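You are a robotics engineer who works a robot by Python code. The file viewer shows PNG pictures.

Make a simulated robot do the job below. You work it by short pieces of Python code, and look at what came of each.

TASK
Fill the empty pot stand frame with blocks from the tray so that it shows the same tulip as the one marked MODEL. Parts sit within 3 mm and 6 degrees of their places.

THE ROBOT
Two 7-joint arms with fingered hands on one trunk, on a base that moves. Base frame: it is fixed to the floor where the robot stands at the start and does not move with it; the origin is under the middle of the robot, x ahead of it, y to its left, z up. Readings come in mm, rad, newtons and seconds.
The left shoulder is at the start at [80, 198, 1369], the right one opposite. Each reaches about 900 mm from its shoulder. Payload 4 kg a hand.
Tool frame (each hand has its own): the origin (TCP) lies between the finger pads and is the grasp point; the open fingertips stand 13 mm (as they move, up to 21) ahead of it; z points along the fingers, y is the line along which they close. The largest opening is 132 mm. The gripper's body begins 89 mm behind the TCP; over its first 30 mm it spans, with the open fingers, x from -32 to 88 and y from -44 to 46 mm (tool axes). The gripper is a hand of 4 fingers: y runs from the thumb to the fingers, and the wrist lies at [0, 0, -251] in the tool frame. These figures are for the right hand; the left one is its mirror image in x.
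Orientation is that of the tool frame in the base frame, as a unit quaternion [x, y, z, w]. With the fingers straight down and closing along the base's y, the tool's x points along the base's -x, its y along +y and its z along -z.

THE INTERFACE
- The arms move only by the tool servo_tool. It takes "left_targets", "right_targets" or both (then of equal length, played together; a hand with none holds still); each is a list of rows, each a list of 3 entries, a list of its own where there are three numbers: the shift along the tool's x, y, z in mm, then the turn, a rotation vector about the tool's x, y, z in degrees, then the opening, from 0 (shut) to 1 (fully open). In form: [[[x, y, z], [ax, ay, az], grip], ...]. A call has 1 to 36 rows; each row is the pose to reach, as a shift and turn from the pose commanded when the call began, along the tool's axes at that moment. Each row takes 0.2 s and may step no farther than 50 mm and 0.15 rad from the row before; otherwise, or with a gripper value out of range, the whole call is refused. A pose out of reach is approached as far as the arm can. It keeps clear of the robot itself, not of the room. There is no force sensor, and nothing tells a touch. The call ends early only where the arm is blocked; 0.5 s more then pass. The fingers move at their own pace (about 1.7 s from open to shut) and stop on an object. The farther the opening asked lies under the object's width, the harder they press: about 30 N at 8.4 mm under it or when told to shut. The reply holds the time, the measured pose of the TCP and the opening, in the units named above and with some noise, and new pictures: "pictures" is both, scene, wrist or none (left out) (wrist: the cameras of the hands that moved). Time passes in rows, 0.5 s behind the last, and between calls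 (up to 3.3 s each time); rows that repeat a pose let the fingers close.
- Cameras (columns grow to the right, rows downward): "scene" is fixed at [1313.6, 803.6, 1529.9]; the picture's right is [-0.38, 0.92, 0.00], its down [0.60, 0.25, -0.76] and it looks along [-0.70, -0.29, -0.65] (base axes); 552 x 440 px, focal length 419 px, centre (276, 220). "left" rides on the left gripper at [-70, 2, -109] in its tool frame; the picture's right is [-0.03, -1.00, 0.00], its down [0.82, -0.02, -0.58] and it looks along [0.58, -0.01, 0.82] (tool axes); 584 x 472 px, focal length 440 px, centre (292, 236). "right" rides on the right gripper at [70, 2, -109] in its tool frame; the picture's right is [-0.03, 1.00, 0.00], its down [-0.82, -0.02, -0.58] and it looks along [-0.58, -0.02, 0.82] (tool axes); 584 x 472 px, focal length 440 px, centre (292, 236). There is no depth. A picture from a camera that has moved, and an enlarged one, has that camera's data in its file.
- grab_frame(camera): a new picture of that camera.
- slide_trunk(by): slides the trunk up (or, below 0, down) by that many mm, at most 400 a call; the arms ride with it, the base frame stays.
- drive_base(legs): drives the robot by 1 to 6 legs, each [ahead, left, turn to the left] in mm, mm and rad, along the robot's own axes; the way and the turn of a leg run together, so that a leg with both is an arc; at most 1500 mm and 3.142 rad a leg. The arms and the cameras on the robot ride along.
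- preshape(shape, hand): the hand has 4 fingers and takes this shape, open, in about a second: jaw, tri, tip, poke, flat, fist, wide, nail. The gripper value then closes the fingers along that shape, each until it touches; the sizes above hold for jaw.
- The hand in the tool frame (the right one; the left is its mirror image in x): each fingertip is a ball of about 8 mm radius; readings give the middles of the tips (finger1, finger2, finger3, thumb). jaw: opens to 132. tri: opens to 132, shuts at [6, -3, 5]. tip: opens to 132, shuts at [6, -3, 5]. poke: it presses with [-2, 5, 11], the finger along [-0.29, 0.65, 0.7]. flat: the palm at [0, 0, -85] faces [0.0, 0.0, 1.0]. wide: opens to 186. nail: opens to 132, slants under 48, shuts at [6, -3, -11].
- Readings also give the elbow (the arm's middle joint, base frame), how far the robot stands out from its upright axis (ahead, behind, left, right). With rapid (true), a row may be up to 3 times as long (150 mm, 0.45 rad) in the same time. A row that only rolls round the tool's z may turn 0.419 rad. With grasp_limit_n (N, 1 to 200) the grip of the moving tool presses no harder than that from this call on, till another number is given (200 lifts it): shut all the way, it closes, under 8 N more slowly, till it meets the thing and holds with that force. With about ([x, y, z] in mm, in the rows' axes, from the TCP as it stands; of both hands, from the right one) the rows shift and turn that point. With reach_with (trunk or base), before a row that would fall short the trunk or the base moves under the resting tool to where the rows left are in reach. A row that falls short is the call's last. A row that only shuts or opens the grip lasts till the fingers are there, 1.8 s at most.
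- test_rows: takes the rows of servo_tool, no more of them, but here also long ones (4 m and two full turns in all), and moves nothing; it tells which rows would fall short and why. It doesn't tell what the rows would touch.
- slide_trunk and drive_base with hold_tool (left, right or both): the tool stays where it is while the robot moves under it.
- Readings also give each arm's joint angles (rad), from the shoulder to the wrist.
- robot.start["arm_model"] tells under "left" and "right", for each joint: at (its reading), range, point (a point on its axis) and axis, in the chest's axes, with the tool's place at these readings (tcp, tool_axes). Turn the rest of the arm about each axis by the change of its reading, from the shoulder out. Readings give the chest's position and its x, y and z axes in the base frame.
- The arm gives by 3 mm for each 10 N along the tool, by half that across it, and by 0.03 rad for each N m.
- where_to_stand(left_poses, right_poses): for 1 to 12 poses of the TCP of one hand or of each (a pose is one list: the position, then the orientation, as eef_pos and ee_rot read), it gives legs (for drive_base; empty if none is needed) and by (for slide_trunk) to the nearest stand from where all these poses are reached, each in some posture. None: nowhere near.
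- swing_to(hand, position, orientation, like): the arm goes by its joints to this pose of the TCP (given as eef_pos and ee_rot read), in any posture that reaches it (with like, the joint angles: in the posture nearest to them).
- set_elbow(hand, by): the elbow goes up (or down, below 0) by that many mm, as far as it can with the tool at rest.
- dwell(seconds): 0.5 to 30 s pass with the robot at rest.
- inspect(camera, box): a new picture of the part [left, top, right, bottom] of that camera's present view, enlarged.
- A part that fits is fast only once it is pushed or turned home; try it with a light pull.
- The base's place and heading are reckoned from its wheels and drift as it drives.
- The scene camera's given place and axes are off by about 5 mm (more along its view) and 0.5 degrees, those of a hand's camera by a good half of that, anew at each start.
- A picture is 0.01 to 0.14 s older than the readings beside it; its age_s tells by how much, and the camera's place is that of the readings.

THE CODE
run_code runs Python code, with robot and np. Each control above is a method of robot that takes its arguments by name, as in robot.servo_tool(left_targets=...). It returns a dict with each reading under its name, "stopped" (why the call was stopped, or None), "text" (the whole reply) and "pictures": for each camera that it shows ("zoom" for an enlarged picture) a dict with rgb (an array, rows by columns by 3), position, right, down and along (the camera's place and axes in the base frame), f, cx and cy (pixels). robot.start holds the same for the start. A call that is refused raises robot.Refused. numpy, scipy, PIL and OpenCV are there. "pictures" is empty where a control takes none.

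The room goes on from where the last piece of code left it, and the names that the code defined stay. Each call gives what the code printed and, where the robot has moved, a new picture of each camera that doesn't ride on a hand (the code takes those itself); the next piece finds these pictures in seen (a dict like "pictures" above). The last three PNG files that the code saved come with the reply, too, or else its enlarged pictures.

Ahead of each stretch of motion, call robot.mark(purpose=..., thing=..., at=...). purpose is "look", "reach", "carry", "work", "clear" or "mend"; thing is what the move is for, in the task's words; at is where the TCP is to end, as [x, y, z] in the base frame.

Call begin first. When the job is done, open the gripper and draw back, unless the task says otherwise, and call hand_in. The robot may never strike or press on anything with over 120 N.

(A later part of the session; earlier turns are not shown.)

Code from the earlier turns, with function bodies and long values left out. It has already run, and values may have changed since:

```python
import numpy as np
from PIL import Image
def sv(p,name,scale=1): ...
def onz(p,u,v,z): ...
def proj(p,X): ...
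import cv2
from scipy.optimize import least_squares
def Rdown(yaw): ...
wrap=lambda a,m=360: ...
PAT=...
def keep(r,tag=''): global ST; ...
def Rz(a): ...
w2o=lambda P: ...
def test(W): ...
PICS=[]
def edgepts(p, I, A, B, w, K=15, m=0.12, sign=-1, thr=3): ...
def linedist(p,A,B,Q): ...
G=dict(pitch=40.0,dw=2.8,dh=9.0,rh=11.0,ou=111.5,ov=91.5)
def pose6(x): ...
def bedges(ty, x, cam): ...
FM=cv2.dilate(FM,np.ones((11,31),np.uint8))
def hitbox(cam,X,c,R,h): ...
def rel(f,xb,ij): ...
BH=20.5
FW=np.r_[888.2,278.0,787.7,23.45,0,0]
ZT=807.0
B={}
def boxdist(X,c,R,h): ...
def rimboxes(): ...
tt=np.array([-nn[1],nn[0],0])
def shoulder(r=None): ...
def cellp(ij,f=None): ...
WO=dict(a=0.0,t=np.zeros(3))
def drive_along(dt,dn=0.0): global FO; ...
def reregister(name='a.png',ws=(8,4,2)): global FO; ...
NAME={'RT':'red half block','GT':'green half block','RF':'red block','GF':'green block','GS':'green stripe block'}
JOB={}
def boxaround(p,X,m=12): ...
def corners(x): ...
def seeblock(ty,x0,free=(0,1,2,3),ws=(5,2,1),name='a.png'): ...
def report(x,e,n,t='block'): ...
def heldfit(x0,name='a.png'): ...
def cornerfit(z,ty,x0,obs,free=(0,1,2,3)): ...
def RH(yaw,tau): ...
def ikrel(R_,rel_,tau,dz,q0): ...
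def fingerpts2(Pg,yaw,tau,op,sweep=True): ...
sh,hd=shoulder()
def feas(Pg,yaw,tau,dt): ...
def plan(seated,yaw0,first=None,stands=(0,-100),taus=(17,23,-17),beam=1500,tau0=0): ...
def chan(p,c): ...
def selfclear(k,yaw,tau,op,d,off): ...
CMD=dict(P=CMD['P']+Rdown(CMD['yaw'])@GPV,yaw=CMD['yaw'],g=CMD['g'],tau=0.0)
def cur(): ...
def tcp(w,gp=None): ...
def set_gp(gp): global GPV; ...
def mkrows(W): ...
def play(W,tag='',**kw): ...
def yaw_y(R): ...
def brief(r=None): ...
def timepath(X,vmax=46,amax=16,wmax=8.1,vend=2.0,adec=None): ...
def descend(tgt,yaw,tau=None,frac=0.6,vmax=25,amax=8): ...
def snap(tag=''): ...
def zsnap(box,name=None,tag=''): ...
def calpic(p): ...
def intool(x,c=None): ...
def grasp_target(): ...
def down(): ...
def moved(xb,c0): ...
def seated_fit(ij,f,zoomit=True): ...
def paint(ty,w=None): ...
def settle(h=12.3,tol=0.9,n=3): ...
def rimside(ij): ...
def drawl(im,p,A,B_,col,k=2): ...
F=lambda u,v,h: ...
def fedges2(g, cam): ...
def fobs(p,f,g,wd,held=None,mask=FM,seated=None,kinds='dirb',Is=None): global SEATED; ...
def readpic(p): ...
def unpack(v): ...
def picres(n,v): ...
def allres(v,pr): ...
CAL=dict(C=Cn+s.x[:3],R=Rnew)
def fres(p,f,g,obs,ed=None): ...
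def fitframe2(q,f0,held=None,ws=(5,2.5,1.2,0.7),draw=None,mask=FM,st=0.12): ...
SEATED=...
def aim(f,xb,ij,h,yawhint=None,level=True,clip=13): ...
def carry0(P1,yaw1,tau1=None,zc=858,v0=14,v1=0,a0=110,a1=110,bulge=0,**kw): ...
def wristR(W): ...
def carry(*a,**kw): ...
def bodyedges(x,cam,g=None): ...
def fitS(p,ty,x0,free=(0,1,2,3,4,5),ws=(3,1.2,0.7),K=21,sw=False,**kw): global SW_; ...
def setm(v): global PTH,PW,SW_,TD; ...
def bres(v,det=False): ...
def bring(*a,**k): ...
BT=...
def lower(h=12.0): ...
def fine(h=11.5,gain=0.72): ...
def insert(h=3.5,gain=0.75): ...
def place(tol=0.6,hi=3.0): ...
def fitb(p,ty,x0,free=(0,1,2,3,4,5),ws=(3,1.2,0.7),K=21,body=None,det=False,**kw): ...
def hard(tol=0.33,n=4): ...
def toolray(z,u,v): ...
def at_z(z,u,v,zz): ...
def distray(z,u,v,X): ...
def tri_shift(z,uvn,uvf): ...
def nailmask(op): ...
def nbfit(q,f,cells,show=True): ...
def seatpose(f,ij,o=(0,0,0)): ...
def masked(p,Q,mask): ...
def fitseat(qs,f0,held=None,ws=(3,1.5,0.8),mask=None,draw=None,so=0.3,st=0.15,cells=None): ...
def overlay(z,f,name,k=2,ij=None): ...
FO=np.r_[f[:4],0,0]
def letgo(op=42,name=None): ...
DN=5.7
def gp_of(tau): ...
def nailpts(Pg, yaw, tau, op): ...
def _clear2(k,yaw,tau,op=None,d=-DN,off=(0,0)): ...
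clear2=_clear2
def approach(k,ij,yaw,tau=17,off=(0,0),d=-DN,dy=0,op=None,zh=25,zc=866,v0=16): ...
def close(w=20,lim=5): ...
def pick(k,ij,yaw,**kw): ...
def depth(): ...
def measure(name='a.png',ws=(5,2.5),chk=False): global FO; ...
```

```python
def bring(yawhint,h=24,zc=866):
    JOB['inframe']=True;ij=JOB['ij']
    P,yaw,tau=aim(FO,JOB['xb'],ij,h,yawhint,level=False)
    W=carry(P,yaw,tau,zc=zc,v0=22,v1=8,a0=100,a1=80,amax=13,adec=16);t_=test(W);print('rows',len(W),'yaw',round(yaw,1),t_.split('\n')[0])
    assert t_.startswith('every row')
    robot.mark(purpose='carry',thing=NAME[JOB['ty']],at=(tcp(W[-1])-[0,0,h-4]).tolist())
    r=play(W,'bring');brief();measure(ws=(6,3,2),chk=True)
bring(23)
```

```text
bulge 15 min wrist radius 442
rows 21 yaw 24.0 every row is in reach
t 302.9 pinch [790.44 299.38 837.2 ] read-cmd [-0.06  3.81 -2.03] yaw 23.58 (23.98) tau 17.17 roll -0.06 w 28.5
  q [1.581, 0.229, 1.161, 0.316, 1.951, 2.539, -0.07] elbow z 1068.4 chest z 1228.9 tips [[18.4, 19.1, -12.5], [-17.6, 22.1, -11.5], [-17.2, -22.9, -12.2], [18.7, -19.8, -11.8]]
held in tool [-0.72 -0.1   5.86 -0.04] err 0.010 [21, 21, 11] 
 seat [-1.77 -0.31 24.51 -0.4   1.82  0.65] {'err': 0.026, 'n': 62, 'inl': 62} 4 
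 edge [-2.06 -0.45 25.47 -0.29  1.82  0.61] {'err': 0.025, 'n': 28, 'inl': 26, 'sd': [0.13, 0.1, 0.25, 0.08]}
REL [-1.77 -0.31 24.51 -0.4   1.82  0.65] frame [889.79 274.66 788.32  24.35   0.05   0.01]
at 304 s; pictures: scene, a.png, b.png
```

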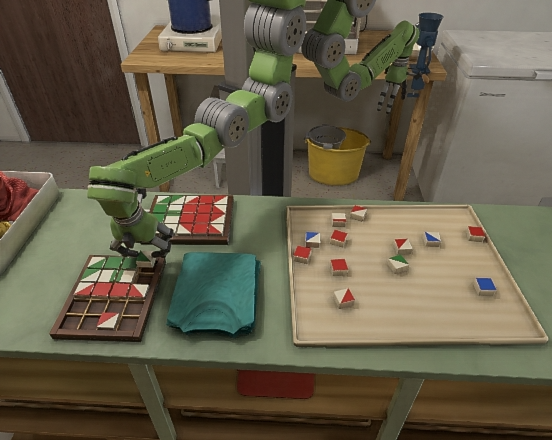

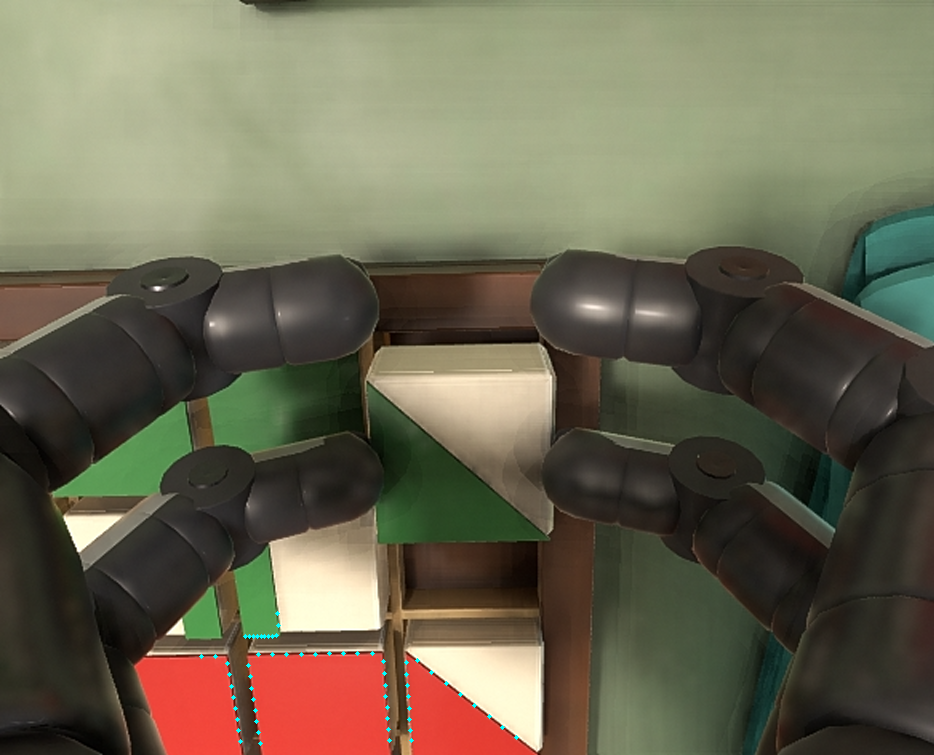

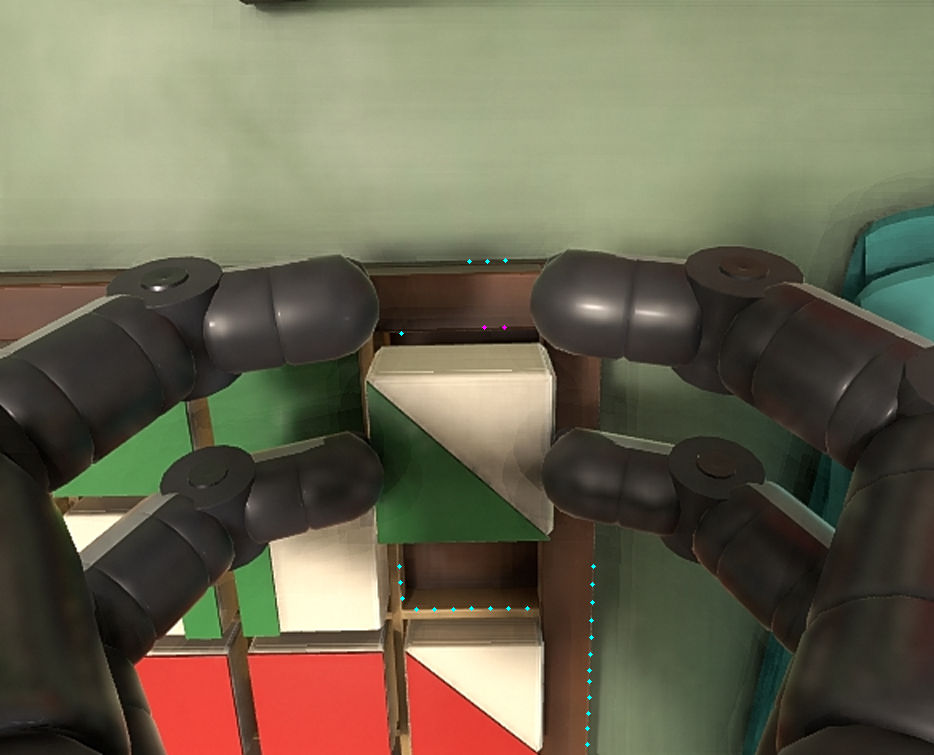

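```python
def nailmask(op,opn=None):
    M=np.zeros((472,584),np.uint8)
    cam=dict(position=CAL['C'],right=CAL['R'][:,0],down=CAL['R'][:,1],along=CAL['R'][:,2],f=440,cx=292,cy=236)
    for sx in(-18,18):
        Y=8+(op if sx<0 or opn is None else opn)/2;z0=-11.5 if Y<25 else -10.8
        for sy in(-1,1):
            pts_=[((sx,sy*Y,z0),8.6),((sx,sy*(Y+13),z0-5),9),((sx,sy*(Y+20),z0-8.5),11.5),((sx,sy*(Y+27),z0-16),10.5),((sx,sy*(Y+40),-45),12.5),((sx,sy*(Y+44),-60),15)]
            for (A_,ra),(B2,rb) in zip(pts_[:-1],pts_[1:]):
                for s_ in np.linspace(0,1,12):
                    X=np.array(A_)*(1-s_)+np.array(B2)*s_;r_=ra*(1-s_)+rb*s_
                    uv=proj(cam,X);dd=(X-cam['position'])@cam['along']
                    cv2.circle(M,tuple(uv.astype(int).tolist()),int(440*r_/dd+4),1,-1)
    return M
FMN=nailmask(30,22.5);FM[:]=FMN;FMO=nailmask(42.5)
q=JOB['q'];im=np.asarray(q['rgb']).astype(np.uint8).copy();im[FMN>0]=(im[FMN>0]*0.6+[0,0,100]).astype(np.uint8);Image.fromarray(im).save('b.png')
def fitboth(q,f0,held=None,ws=(1.2,0.7),mask=None,draw=None,so=0.3,st=0.15):
    mask=FM if mask is None else mask
    cells=sorted(SEATED);f=np.r_[f0[:6]].astype(float);O=np.zeros((len(cells),3));Is={c:chan(q,c) for c in 'GRL'};cam=np.array(q['position'])
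    for wd in ws:
        obs=[]
        for ic,ij in enumerate(cells):
            ty=PAT[ij][0]
            for k,(A,B_) in enumerate(bedges(ty,seatpose(f,ij,O[ic]),cam)):
                if min((A-cam)@q['along'],(B_-cam)@q['along'])<20: continue
                Q=edgepts(q,Is[ty[0]],A,B_,wd+0.3,K=9,thr=3,m=0.08)
                if not len(Q): continue
                ok=masked(q,Q,mask)
                if held is not None:
                    X=np.array([onz(q,*u,A[2]) for u in Q]);X=A+np.outer((X-A)@(B_-A)/((B_-A)@(B_-A)),B_-A)
                    Rb=pose6(held);ok&=~hitbox(cam,X,held[:3]-Rb[:,2]*BH/2,Rb,np.array([18.9,18.9,BH/2+1]))
                if ok.sum()>=2: obs.append((ic,k,Q[ok],q['f']/np.linalg.norm(cam-A)))
        ob2=fobs(q,f,G,wd,held,mask,None,'drb' if wd>1 else 'dirb',Is);ed=fedges2(G,pose6(f).T@(cam-f[:3]))
        used=sorted({o[0] for o in obs})
        def res(v):
            ff=v[:6];oo=v[6:].reshape(-1,3);E={ic:bedges(PAT[cells[ic]][0],seatpose(ff,cells[ic],oo[i]),cam) for i,ic in enumerate(used)}
            r_=np.concatenate([linedist(q,*E[ic][k],Q)/sc/0.12 for ic,k,Q,sc in obs]+([fres(q,ff,G,ob2,ed)] if ob2 else []))
            return np.r_[np.sign(r_)*1.2*np.sqrt(np.log1p((r_/1.2)**2)),ff[4:]/st,(oo/[so,so,0.4]).ravel()]
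        s_=least_squares(res,np.r_[f,O[used].ravel()]);f=s_.x[:6];O[used]=s_.x[6:].reshape(-1,3)
    n1=sum(len(o[2]) for o in obs);n2=sum(len(o[1]) for o in ob2);rr=s_.fun[:n1+n2]
    if draw:
        im=cv2.resize(np.asarray(q['rgb']).astype(np.uint8),None,fx=1.5,fy=1.5,interpolation=cv2.INTER_CUBIC)
        for u,r_ in zip(np.concatenate([o[2] for o in obs]+[o[1] for o in ob2]),rr): cv2.circle(im,tuple((u*1.5).astype(int).tolist()),2,(0,255,255) if abs(r_)<1.5 else (255,0,255),-1)
        Image.fromarray(im).save(draw)
    return f,dict(err=round(float(np.median(np.abs(rr))*.11),3),n=n1+n2,n_edge=n2,inl=int((np.abs(rr)<1.5).sum()),omax=round(float(np.abs(O[:,:2]).max()),2)),{cells[ic]:O[ic].round(2).tolist() for ic in used}
def measure(name='a.png',ws=(5,2.5),chk=False):
    global FO
    ij=JOB['ij'];xb0=moved(JOB['xb'],JOB['c'])
    p=snap('place');q=calpic(p);zq=calpic(zsnap(boxaround(q,corners(xb0),22),None,'place zoom'))
    xb,e,n=fitb(zq,JOB['ty'],xb0,free=(0,1,2,3),ws=(4,2));xb,e,n=fitb(zq,JOB['ty'],xb,ws=(1.5,1,0.6))
    f1,info1,offs=fitseat([q],FO,xb,ws=(ws[0],2.1,1.2))
    f,info,offs=fitboth(q,f1,xb,draw=name);er=rel(f,xb,ij)
    print('held in tool',intool(xb),'err %.3f'%e,n,'| seat only',rel(f1,xb,ij)[:4],info1['n'],'|',info);print('REL',er,'frame',f)
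    JOB.update(xb=xb,c=cur(),f=f,er=er,q=q,offs=offs)
    assert info['inl']>0.85*info['n'] and info['n']>40 and e<0.035 and min(n)>=6
    FO=np.r_[0.5*FO[:4]+0.5*f[:4],0,0]
f,info,offs=fitboth(q,JOB['f'],JOB['xb'],draw='a.png');print(rel(f,JOB['xb'],JOB['ij']),info,offs)
```

```text
[-1.91 -0.42 24.93 -0.27  1.83  0.51] {'err': 0.028, 'n': 133, 'n_edge': 39, 'inl': 131, 'omax': 0.54} {(0, 1): [-0.51, 0.0, -0.13], (0, 2): [-0.0, -0.24, -0.01], (1, 1): [0.04, -0.43, -0.14], (1, 2): [-0.33, -0.31, 0.0], (2, 1): [0.54, -0.12, -0.06], (2, 2): [0.37, -0.08, -0.15], (2, 3): [0.18, 0.46, -0.07]}
at 304 s; pictures: b.png, a.png
```

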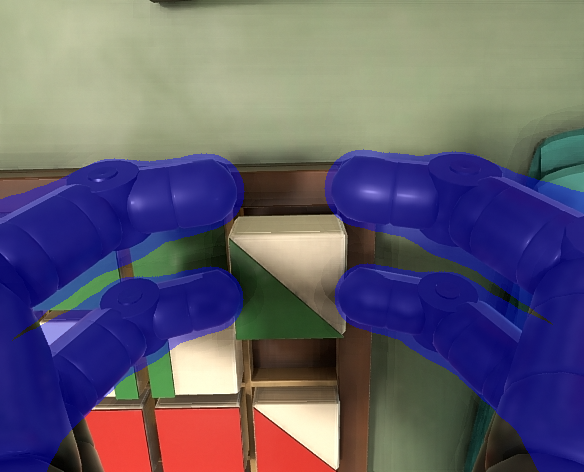

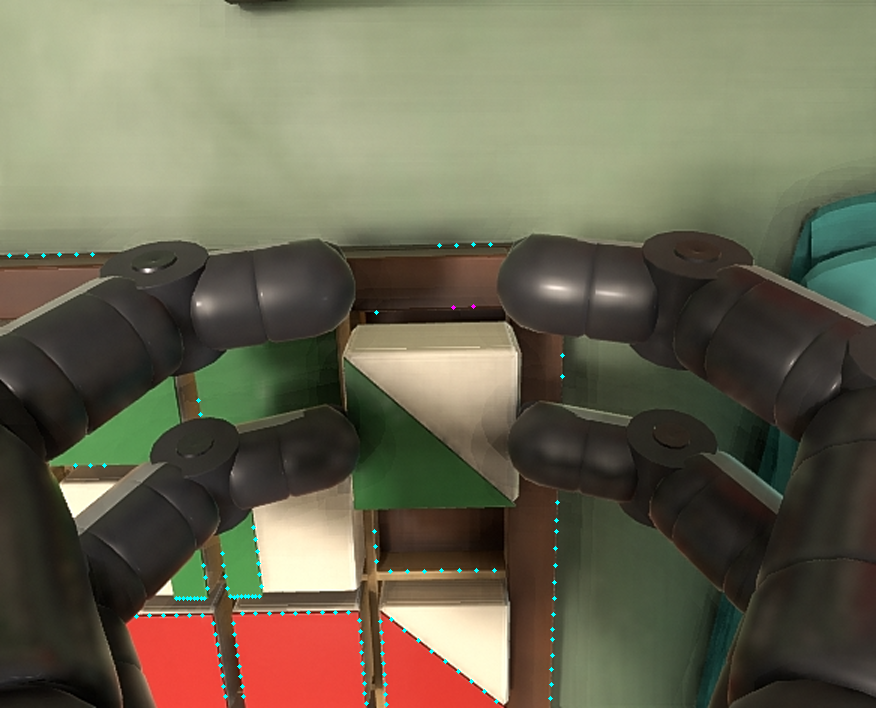

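```python
JOB['f']=f;JOB['er']=rel(f,JOB['xb'],JOB['ij'])
ok=place(tol=0.5,hi=depth());print(ok)
```

```text
t 307.2 pinch [790.79 299.47 825.61] read-cmd [-0.04  3.47 -2.02] yaw 24.11 (24.25) tau 15.15 roll 0.06 w 28.5
  q [1.59, 0.19, 1.129, 0.387, 2.007, 2.492, -0.044] elbow z 1059.7 chest z 1228.9 tips [[18.4, 19.1, -12.5], [-17.6, 22.1, -11.5], [-17.2, -22.9, -12.2], [18.7, -19.8, -11.8]]
held in tool [-0.87 -0.09  5.84 -0.08] err 0.009 [21, 21, 12] | seat only [-0.54  0.48 12.28  0.01] 81 | {'err': 0.029, 'n': 117, 'n_edge': 35, 'inl': 117, 'omax': 0.46}
REL [-0.68  0.34 12.52  0.1  -0.31  0.41] frame [890.07 273.88 788.79  24.07  -0.19   0.04]
step [ 0.55 -0.02  0.   -0.07  0.    0.  ]
t 310.5 pinch [791.09 299.97 825.21] read-cmd [-0.29  4.   -2.42] yaw 24.11 (24.18) tau 15.15 roll 0.06 w 28.5
  q [1.588, 0.195, 1.126, 0.387, 2.007, 2.491, -0.042] elbow z 1059.7 chest z 1228.9 tips [[18.4, 19.1, -12.5], [-17.6, 22.1, -11.5], [-17.2, -22.9, -12.2], [18.7, -19.8, -11.8]]
held in tool [-0.85 -0.1   5.81  0.01] err 0.010 [21, 21, 11] | seat only [ 0.09  0.22 12.44  0.14] 80 | {'err': 0.029, 'n': 116, 'n_edge': 36, 'inl': 116, 'omax': 0.58}
REL [ 0.16  0.07 12.52  0.21 -0.41  0.2 ] frame [889.69 273.7  788.82  23.98  -0.14   0.02]
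step [-0.09 -0.09 -7.09 -0.16  0.    0.  ]
t 314.5 pinch [789.89 300.27 820.41] read-cmd [-1.39  4.39 -0.14] yaw 24.11 (24.02) tau 15.15 roll 0.06 w 28.1
  q [1.588, 0.19, 1.108, 0.401, 2.019, 2.477, -0.028] elbow z 1053.2 chest z 1228.9 tips [[18.4, 19.1, -12.5], [-17.6, 22.1, -11.5], [-17.8, -23.4, -10.5], [18.7, -19.8, -11.8]]
held in tool [-0.88 -0.32  5.91 -0.19] err 0.009 [21, 21, 12] | seat only [-0.49  0.66  6.04 -0.12] 76 | {'err': 0.031, 'n': 106, 'n_edge': 35, 'inl': 104, 'omax': 0.5}
REL [-0.64  0.43  6.3   0.04 -0.22  0.13] frame [890.45 273.11 787.8   23.8   -0.12   0.05]
True
at 316 s; pictures: scene, a.png
```

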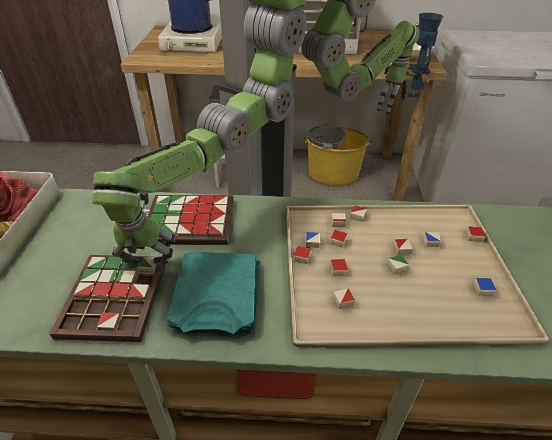

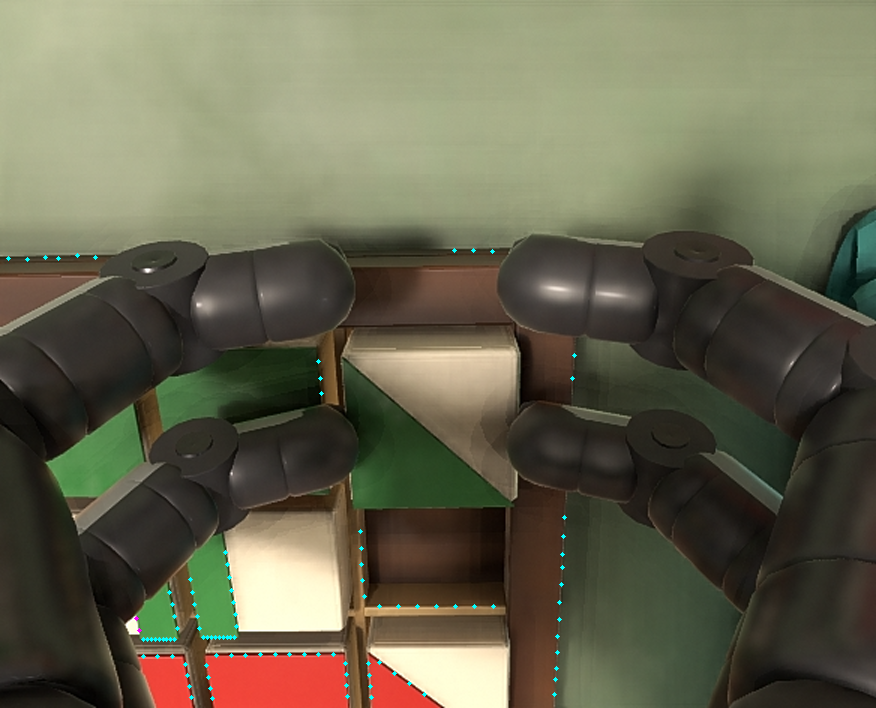

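```python
def letgo(op=43,name=None):
    c0=cur();ij=JOB['ij'];e=JOB['er'];hi=depth()-0.3;W=[]
    if e[2]>hi+0.9:
        c0[:3]+=Rz(FO[3])@np.array([-0.5*e[0],-0.5*e[1],hi-e[2]]);W=[c0.copy(),c0.copy()]
    b=c0.copy();b[4]=op/132
    robot.mark(purpose='clear',thing=NAME[JOB['ty']],at=(tcp(b)+[0,0,25]).tolist())
    r=play(W+[b],'letgo');B.pop(JOB['k'],None)
    p=snap('let');q=calpic(p);sv(p,'b.png',1.4)
    f,info,offs=fitseat([q],JOB['f'],None,ws=(2.1,1.2),mask=FMO);f,info,offs=fitboth(q,f,seatpose(f,ij),mask=FMO,draw=name)
    x0=seatpose(f,ij)
    z=calpic(zsnap(boxaround(q,corners(x0),20),None,'let zoom'))
    xb,e,n=fitb(z,PAT[ij][0],x0,free=(0,1,2,3),ws=(3,1.5));xb,e,n=fitb(z,PAT[ij][0],xb,ws=(1,0.6));er=rel(f,xb,ij)
    print('SEATED',ij,er,round(e,3),n,'frame inl',info['inl'],info['n']);JOB.update(f=f,xb=xb,er=er,c=cur())
    ok=abs(er[2])<1.5 and np.abs(er[:2]).max()<1.5 and np.abs(er[4:]).max()<3 and e<0.03
    if ok: SEATED.add(ij)
    return ok
ok=letgo();print(ok)
```

```text
SEATED (0, 3) [ 0.09  0.45  0.34 -0.02 -0.03 -0.01] 0.011 [21, 21, 21] frame inl 123 127
True
at 318 s; pictures: scene, b.png
```

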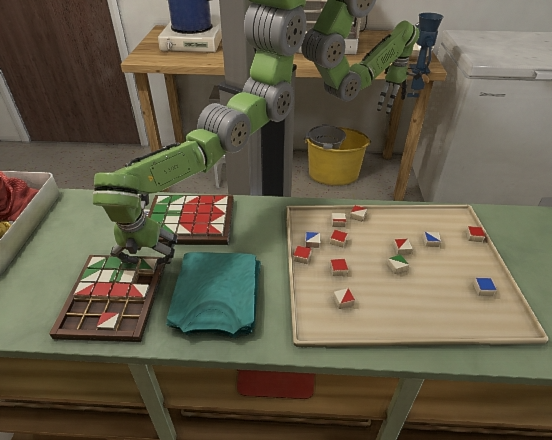

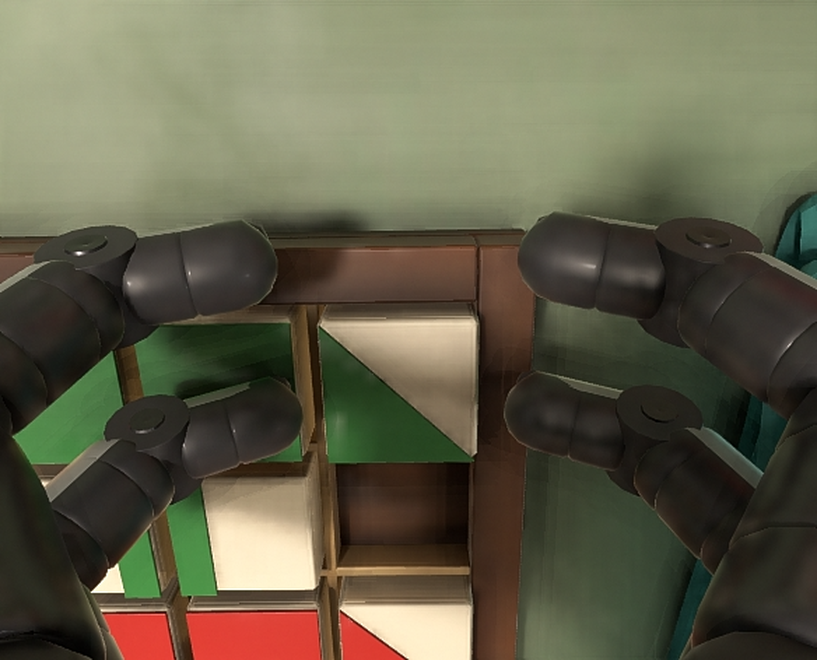

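```python
BT=np.array([-2.8,-4.6,-1.6])
pick(15,(1,3),47);bring(23)
```

```text
bulge 30 min wrist radius 441
clear ({}, 160.9) rows 19 every row is in reach
t 322.9 pinch [524.78 830.79 829.51] read-cmd [ 1.8   5.6  -0.89] yaw 46.36 (46.56) tau 16.85 roll -0.17 w 42.5
  q [0.309, 0.216, 1.082, 0.422, 2.112, 2.669, 0.771] elbow z 1055.1 chest z 1231.1 tips [[18.1, 29.0, -10.2], [-18.1, 28.7, -10.6], [-17.6, -29.8, -10.0], [17.7, -29.6, -10.8]]
block [522.35 823.41 806.49 137.03   0.     0.  ] err 0.004 [21, 21, 21] in tool [ 1.72 -0.76 23.91  0.47]
bias [-3.43 -6.37 -0.51]
t 324.0 pinch [522.57 829.12 812.72] read-cmd [0.22 5.71 0.53] yaw 46.87 (47.03) tau 17.10 roll -0.11 w 42.5
  q [0.307, 0.204, 1.026, 0.473, 2.145, 2.627, 0.798] elbow z 1046.3 chest z 1231.1 tips [[18.1, 29.0, -10.2], [-18.1, 28.7, -10.6], [-17.6, -29.8, -10.0], [17.7, -29.6, -10.8]]
block [523.99 824.78 806.26 136.95   0.     0.  ] err 0.006 [21, 21, 21] in tool [-2.12 -0.27  5.93 -0.08]
left to go [ 1.64  1.37 -0.23] -0.08116263938939028
t 329.7 pinch [523.54 828.22 811.32] read-cmd [-0.12  3.71 -0.69] yaw 46.93 (46.95) tau 16.83 roll -0.09 w 25.8
  q [0.309, 0.209, 1.018, 0.475, 2.149, 2.621, 0.799] elbow z 1042.2 chest z 1231.1 tips [[17.9, 15.1, -12.9], [-17.6, 23.1, -10.9], [-18.2, -23.4, -10.8], [17.5, -17.6, -12.2]]
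held [523.92 825.01 806.51 137.07  -0.04   0.41] err 0.005 [21, 21, 13] in tool [-0.55  0.15  5.5   0.13]
bulge 0 min wrist radius 433
rows 20 yaw 23.8 every row is in reach
t 334.7 pinch [828.46 313.99 836.9 ] read-cmd [-0.41  2.3  -1.37] yaw 24.00 (23.80) tau 16.88 roll 0.18 w 25.7
  q [1.545, 0.452, 0.902, 0.316, 2.012, 2.482, 0.014] elbow z 1076.5 chest z 1230.1 tips [[17.9, 15.1, -12.9], [-18.1, 22.5, -10.6], [-17.5, -22.4, -10.6], [17.5, -17.6, -12.2]]
held in tool [-1.    0.2   6.   -0.04] err 0.008 [21, 21, 12] | seat only [ 0.07 -1.41 22.87  0.04] 105 | {'err': 0.037, 'n': 219, 'n_edge': 114, 'inl': 216, 'omax': 0.46}
REL [ 0.19 -1.37 22.85  0.02  1.22 -0.4 ] frame [889.15 274.54 788.77  23.73  -0.05   0.18]
at 335 s; pictures: scene, b.png, a.png
```

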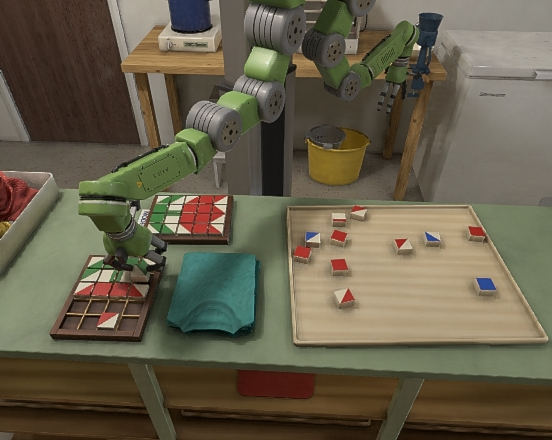

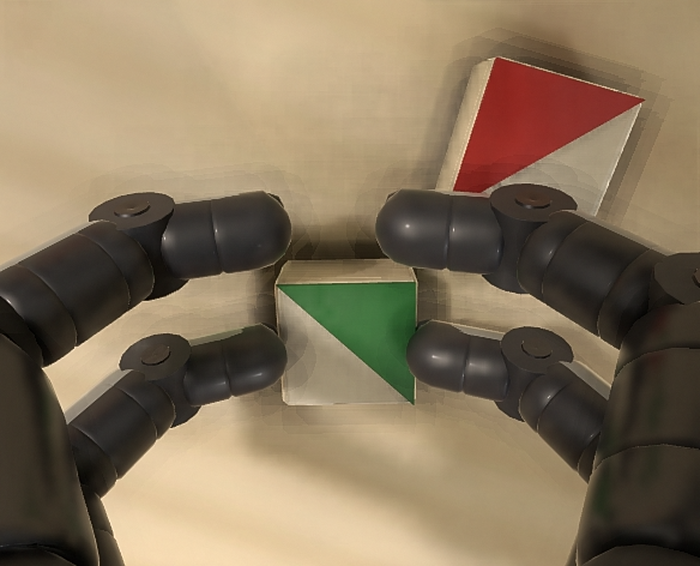

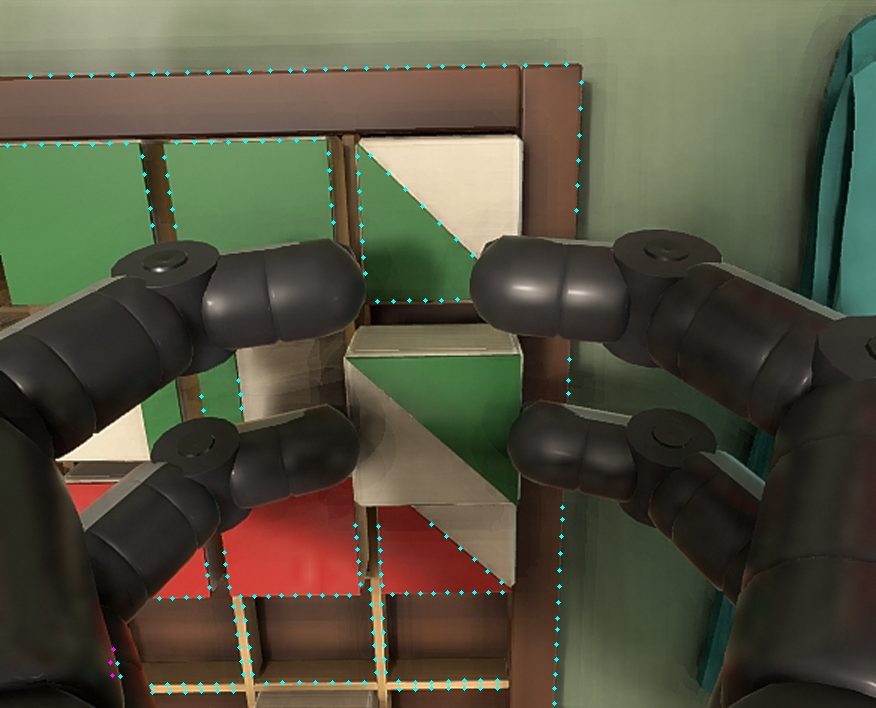

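```python
FMN=nailmask(30,22.5)|nailmask(30,14);FM[:]=FMN
ok=place(tol=0.5,hi=depth());print(ok)
if ok: ok=letgo();print(ok)
```

```text
t 335.6 pinch [827.29 317.22 827.24] read-cmd [-0.71  5.01 -1.05] yaw 23.96 (23.78) tau 15.91 roll 0.32 w 25.7
  q [1.546, 0.426, 0.89, 0.356, 2.04, 2.457, 0.035] elbow z 1071.7 chest z 1230.1 tips [[17.9, 15.1, -12.9], [-18.1, 22.5, -10.6], [-17.5, -22.4, -10.6], [17.5, -17.6, -12.2]]
held in tool [-1.1   0.22  5.97 -0.01] err 0.013 [21, 21, 12] | seat only [ 0.21  0.69 13.78  0.05] 101 | {'err': 0.022, 'n': 178, 'n_edge': 76, 'inl': 178, 'omax': 0.46}
REL [ 0.38  0.74 13.79  0.01  0.42 -0.52] frame [889.41 273.26 788.08  23.75  -0.11   0.03]
step [-0.04 -0.59 -1.51 -0.01  0.    0.  ]
t 336.3 pinch [828.68 314.54 824.84] read-cmd [ 0.72  2.92 -1.95] yaw 23.97 (23.76) tau 15.93 roll 0.21 w 25.7
  q [1.546, 0.428, 0.881, 0.361, 2.046, 2.45, 0.038] elbow z 1067.6 chest z 1230.1 tips [[17.9, 15.1, -12.9], [-18.1, 22.5, -10.6], [-17.5, -22.4, -10.6], [17.5, -17.6, -12.2]]
held in tool [-1.1   0.23  5.96  0.02] err 0.015 [21, 21, 12] | seat only [ 0.13  0.08 11.77  0.14] 104 | {'err': 0.026, 'n': 176, 'n_edge': 73, 'inl': 176, 'omax': 0.47}
REL [ 0.34  0.06 11.66  0.09  0.34 -0.72] frame [889.05 273.34 788.63  23.69  -0.1    0.1 ]
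step [-0.22 -0.14 -6.36 -0.07  0.    0.  ]
t 337.4 pinch [827.19 316.92 818.04] read-cmd [-0.56  5.45 -2.38] yaw 23.96 (23.70) tau 15.91 roll 0.32 w 25.5
  q [1.546, 0.428, 0.859, 0.374, 2.059, 2.435, 0.052] elbow z 1067.4 chest z 1230.1 tips [[17.9, 15.1, -12.9], [-18.1, 22.5, -10.6], [-17.9, -22.5, -11.2], [17.5, -17.6, -12.2]]
held in tool [-1.08  0.04  6.03 -0.08] err 0.011 [21, 21, 12] | seat only [-0.17  0.53  4.8   0.02] 105 | {'err': 0.02, 'n': 165, 'n_edge': 60, 'inl': 165, 'omax': 0.46}
REL [ 0.02  0.59  4.8  -0.05  0.5  -0.94] frame [889.32 272.66 789.13  23.66  -0.14   0.06]
True
SEATED (1, 3) [-0.67  0.45  0.15 -0.04  0.17 -0.17] 0.01 [21, 21, 21] frame inl 198 200
True
at 339 s; pictures: scene, a.png, b.png
```

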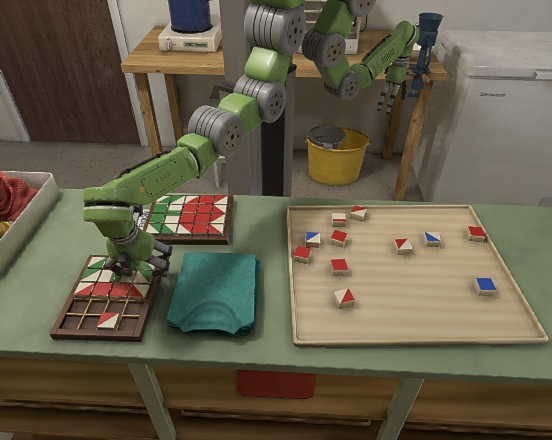

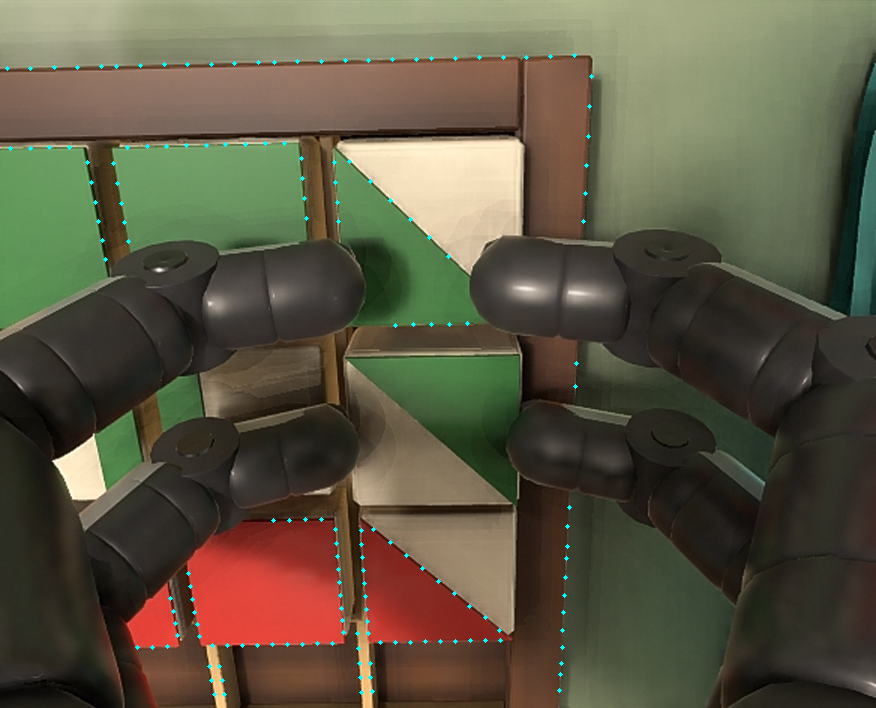

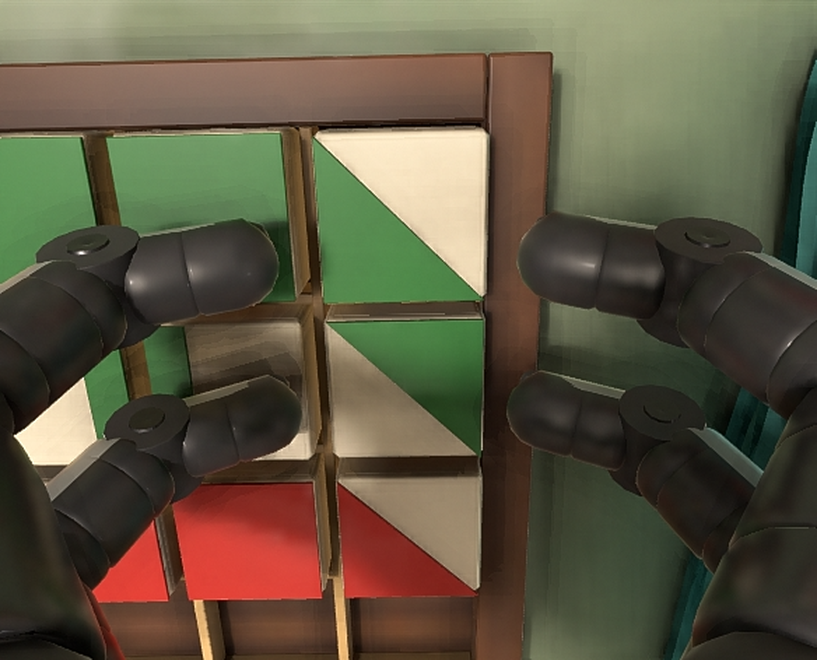

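```python
pick(5,(3,3),18)
```

```text
bulge 45 min wrist radius 434
clear ({}, 2.7) rows 24 every row is in reach
t 344.3 pinch [330.8  985.7  830.56] read-cmd [0.77 4.81 0.16] yaw 17.34 (17.61) tau 16.99 roll -0.08 w 42.6
  q [-0.07, 0.817, 0.26, 0.609, 2.613, 2.251, 1.986] elbow z 1067.0 chest z 1230.2 tips [[17.9, 29.3, -10.7], [-18.4, 29.6, -10.7], [-18.0, -29.5, -10.9], [18.4, -30.1, -9.9]]
block [ 329.8   979.68  805.86 -162.16    0.      0.  ] err 0.010 [21, 21, 21, 21] in tool [ 0.59 -1.08 24.54  0.23]
bias [-3.03 -5.81 -1.14]
t 345.6 pinch [329.69 984.67 811.6 ] read-cmd [-0.11  4.99  0.04] yaw 17.50 (17.84) tau 17.15 roll -0.27 w 42.6
  q [-0.07, 0.831, 0.208, 0.6, 2.656, 2.178, 2.018] elbow z 1062.3 chest z 1230.3 tips [[17.9, 29.3, -10.7], [-18.4, 29.6, -10.7], [-18.0, -29.5, -10.9], [18.4, -30.1, -9.9]]
block [ 329.93  979.82  805.78 -161.95    0.      0.  ] err 0.010 [21, 21, 21, 21] in tool [-0.17  0.1   5.78  0.21]
left to go [ 0.13  0.14 -0.08] 0.20607869030465054
t 350.7 pinch [330.   984.9  812.16] read-cmd [0.2  5.22 0.6 ] yaw 17.34 (17.84) tau 16.99 roll -0.08 w 26.1
  q [-0.07, 0.829, 0.209, 0.602, 2.656, 2.178, 2.018] elbow z 1063.6 chest z 1230.3 tips [[18.6, 14.9, -12.4], [-17.3, 23.2, -11.5], [-17.7, -23.5, -10.6], [18.3, -19.0, -11.6]]
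held [ 329.5   979.58  805.6  -161.81   -0.2    -0.11] err 0.013 [12, 21, 12, 21] in tool [0.31 0.   5.96 0.35]
at 351 s; pictures: scene, a.png, b.png
```

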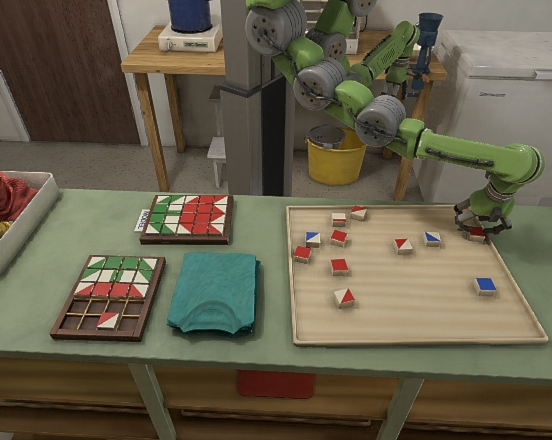

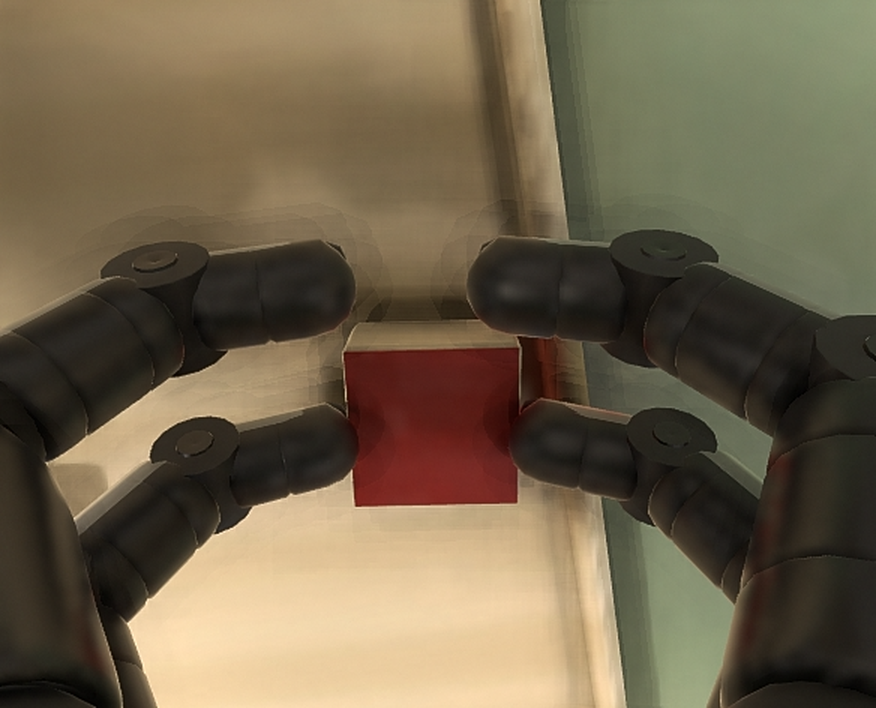

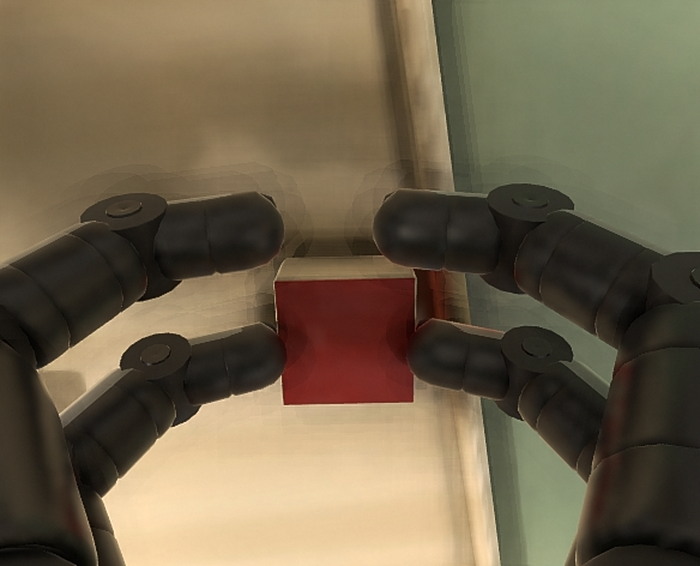

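```python
JOB['inframe']=True
P,yaw,tau=aim(FO,JOB['xb'],JOB['ij'],48,23,level=False)
W=carry(P+100*tt,yaw,tau,zc=866,v0=22,v1=0,a0=100,a1=80,amax=13,adec=16);t_=test(W);print('rows',len(W),'yaw',round(yaw,1),t_.split('\n')[0],W[-1]);assert t_.startswith('every row')
robot.mark(purpose='carry',thing=NAME[JOB['ty']],at=(tcp(np.r_[P,yaw,0,tau])-[0,0,44]).tolist())
r=play(W,'bring');brief()
c_in=cur();JOB['xb']=moved(JOB['xb'],JOB['c']);JOB['c']=c_in
drive_along(-100);print(ST['stopped'])
measure(ws=(8,4))
```

```text
bulge 0 min wrist radius 450
rows 23 yaw 23.3 every row is in reach [864.02 436.76 863.25  23.35   0.15  17.  ]
t 355.8 pinch [864.72 441.09 861.51] read-cmd [ 0.69  4.32 -1.75] yaw 22.99 (23.35) tau 17.14 roll -0.04 w 26.0
  q [1.321, 0.703, 0.731, 0.215, 2.053, 2.51, 0.246] elbow z 1109.0 chest z 1224.0 tips [[18.6, 14.9, -12.4], [-18.1, 22.1, -11.1], [-17.7, -23.5, -10.6], [18.3, -19.0, -11.6]]
leg [-85.32 -52.15   0.  ] turn -0.15162923532723482
t 357.6 pinch [903.94 347.55 859.96] read-cmd [ 0.42  4.35 -3.29] yaw 22.87 (23.20) tau 17.26 roll -0.03 w 26.0
  q [1.321, 0.703, 0.731, 0.216, 2.053, 2.51, 0.246] elbow z 1107.2 chest z 1223.3 tips [[18.6, 14.9, -12.4], [-18.1, 22.1, -11.1], [-17.7, -23.5, -10.6], [18.3, -19.0, -11.6]]
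[903.52 343.2  863.25  23.2    0.15  17.  ]
None
held in tool [-0.09  0.03  7.12  0.37] err 0.012 [12, 21, 13, 21] | seat only [ 1.77 -3.18 45.36 -0.61] 134 | {'err': 0.022, 'n': 193, 'n_edge': 59, 'inl': 193, 'omax': 0.5}
REL [ 1.85 -3.05 45.59 -0.56  2.58  0.82] frame [887.84 273.57 790.06  24.11   0.02   0.08]
at 358 s; pictures: scene, a.png
```

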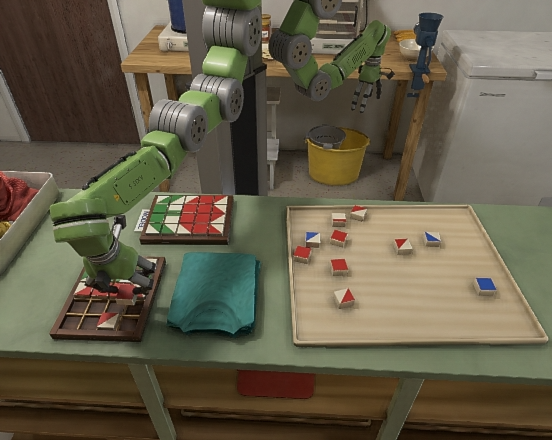

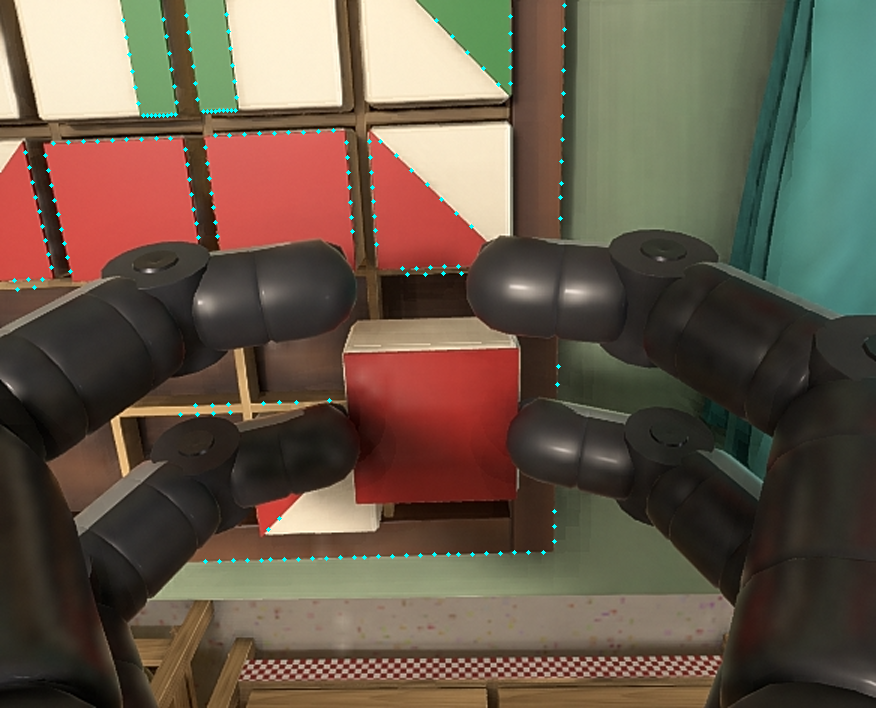

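```python
FO=np.r_[0.5*FO[:4]+0.5*JOB['f'][:4],0,0]
ok=place(tol=0.5,hi=depth());print(ok)
if ok: ok=letgo();print(ok)
```

```text
t 360.4 pinch [897.54 350.22 826.48] read-cmd [-2.2   5.58 -4.1 ] yaw 23.39 (23.76) tau 14.67 roll -0.01 w 26.0
  q [1.323, 0.592, 0.721, 0.342, 2.124, 2.433, 0.3] elbow z 1079.0 chest z 1223.3 tips [[18.6, 14.9, -12.4], [-18.1, 22.1, -11.1], [-17.7, -23.5, -10.6], [18.3, -19.0, -11.6]]
held in tool [-0.36  0.03  7.1   0.34] err 0.013 [12, 21, 13, 21] | seat only [-1.64  1.22 12.53 -0.21] 106 | {'err': 0.023, 'n': 156, 'n_edge': 48, 'inl': 156, 'omax': 0.46}
REL [-1.69  1.3  12.72 -0.16  0.02  1.02] frame [890.37 272.81 790.38  24.26  -0.07   0.16]
step [ 1.49 -0.35 -0.65  0.12  0.    0.  ]
t 361.3 pinch [899.97 348.69 826.64] read-cmd [-1.27  4.4  -3.28] yaw 23.28 (23.88) tau 14.79 roll -0.01 w 26.0
  q [1.325, 0.6, 0.709, 0.34, 2.128, 2.428, 0.302] elbow z 1079.0 chest z 1223.3 tips [[18.6, 14.9, -12.4], [-18.1, 22.1, -11.1], [-17.7, -23.5, -10.6], [18.3, -19.0, -11.6]]
held in tool [-0.42  0.02  7.12  0.34] err 0.009 [12, 21, 13, 21] | seat only [-0.75 -0.29 11.34 -0.23] 104 | {'err': 0.032, 'n': 153, 'n_edge': 50, 'inl': 153, 'omax': 0.5}
REL [-0.84 -0.15 11.61 -0.15  0.29  1.01] frame [890.6  273.37 790.84  24.36  -0.1    0.15]
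step [0.51 0.35 0.   0.11 0.   0.  ]
t 361.8 pinch [900.45 350.12 826.64] read-cmd [-1.29  5.49 -3.28] yaw 23.39 (23.98) tau 14.79 roll 0.01 w 26.0
  q [1.321, 0.606, 0.702, 0.342, 2.128, 2.426, 0.305] elbow z 1079.0 chest z 1223.3 tips [[18.6, 14.9, -12.4], [-18.1, 22.1, -11.1], [-17.7, -23.5, -10.6], [18.3, -19.0, -11.6]]
held in tool [-0.38  0.03  7.1   0.33] err 0.014 [12, 21, 13, 21] | seat only [-0.05  0.89 11.63 -0.22] 107 | {'err': 0.028, 'n': 152, 'n_edge': 47, 'inl': 152, 'omax': 0.52}
REL [-0.12  1.03 11.82 -0.17  0.13  1.03] frame [891.11 272.39 790.54  24.48  -0.     0.12]
step [ 0.38 -0.64  0.    0.12  0.    0.  ]
t 362.3 pinch [900.89 349.39 826.69] read-cmd [-1.23  5.39 -3.23] yaw 23.87 (24.11) tau 14.92 roll -0.02 w 26.0
  q [1.323, 0.609, 0.698, 0.339, 2.128, 2.423, 0.298] elbow z 1076.7 chest z 1223.3 tips [[18.6, 14.9, -12.4], [-18.1, 22.1, -11.1], [-17.7, -23.5, -10.6], [18.3, -19.0, -11.6]]
held in tool [-0.36  0.02  7.1   0.33] err 0.010 [12, 21, 13, 21] | seat only [ 0.08  0.05 11.53  0.28] 106 | {'err': 0.03, 'n': 155, 'n_edge': 49, 'inl': 155, 'omax': 0.48}
REL [ 0.01  0.19 11.74  0.33  0.08  1.01] frame [890.55 272.51 790.68  24.11  -0.06   0.12]
step [  0.05  -0.13 -10.74  -0.25   0.     0.  ]
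t 363.5 pinch [899.53 348.34 815.79] read-cmd [-2.65  4.47 -3.39] yaw 23.49 (23.86) tau 14.65 roll 0.11 w 25.4
  q [1.325, 0.609, 0.663, 0.361, 2.15, 2.395, 0.323] elbow z 1070.3 chest z 1223.3 tips [[18.6, 14.9, -12.4], [-18.1, 22.1, -11.1], [-17.7, -23.5, -10.6], [18.3, -19.0, -11.6]]
held in tool [-0.39  0.11  7.1   0.31] err 0.011 [11, 21, 13, 20] | seat only [-0.67 -0.59  1.35  0.04] 101 | {'err': 0.026, 'n': 153, 'n_edge': 50, 'inl': 153, 'omax': 0.52}
REL [-0.76 -0.53  1.42  0.03  0.48  0.89] frame [890.9  273.42 790.27  24.13  -0.06   0.12]
True
SEATED (3, 3) [-0.63 -0.4   0.15 -0.18  0.14  0.05] 0.009 [21, 21, 21, 21] frame inl 190 190
True
at 365 s; pictures: scene, a.png, b.png
```

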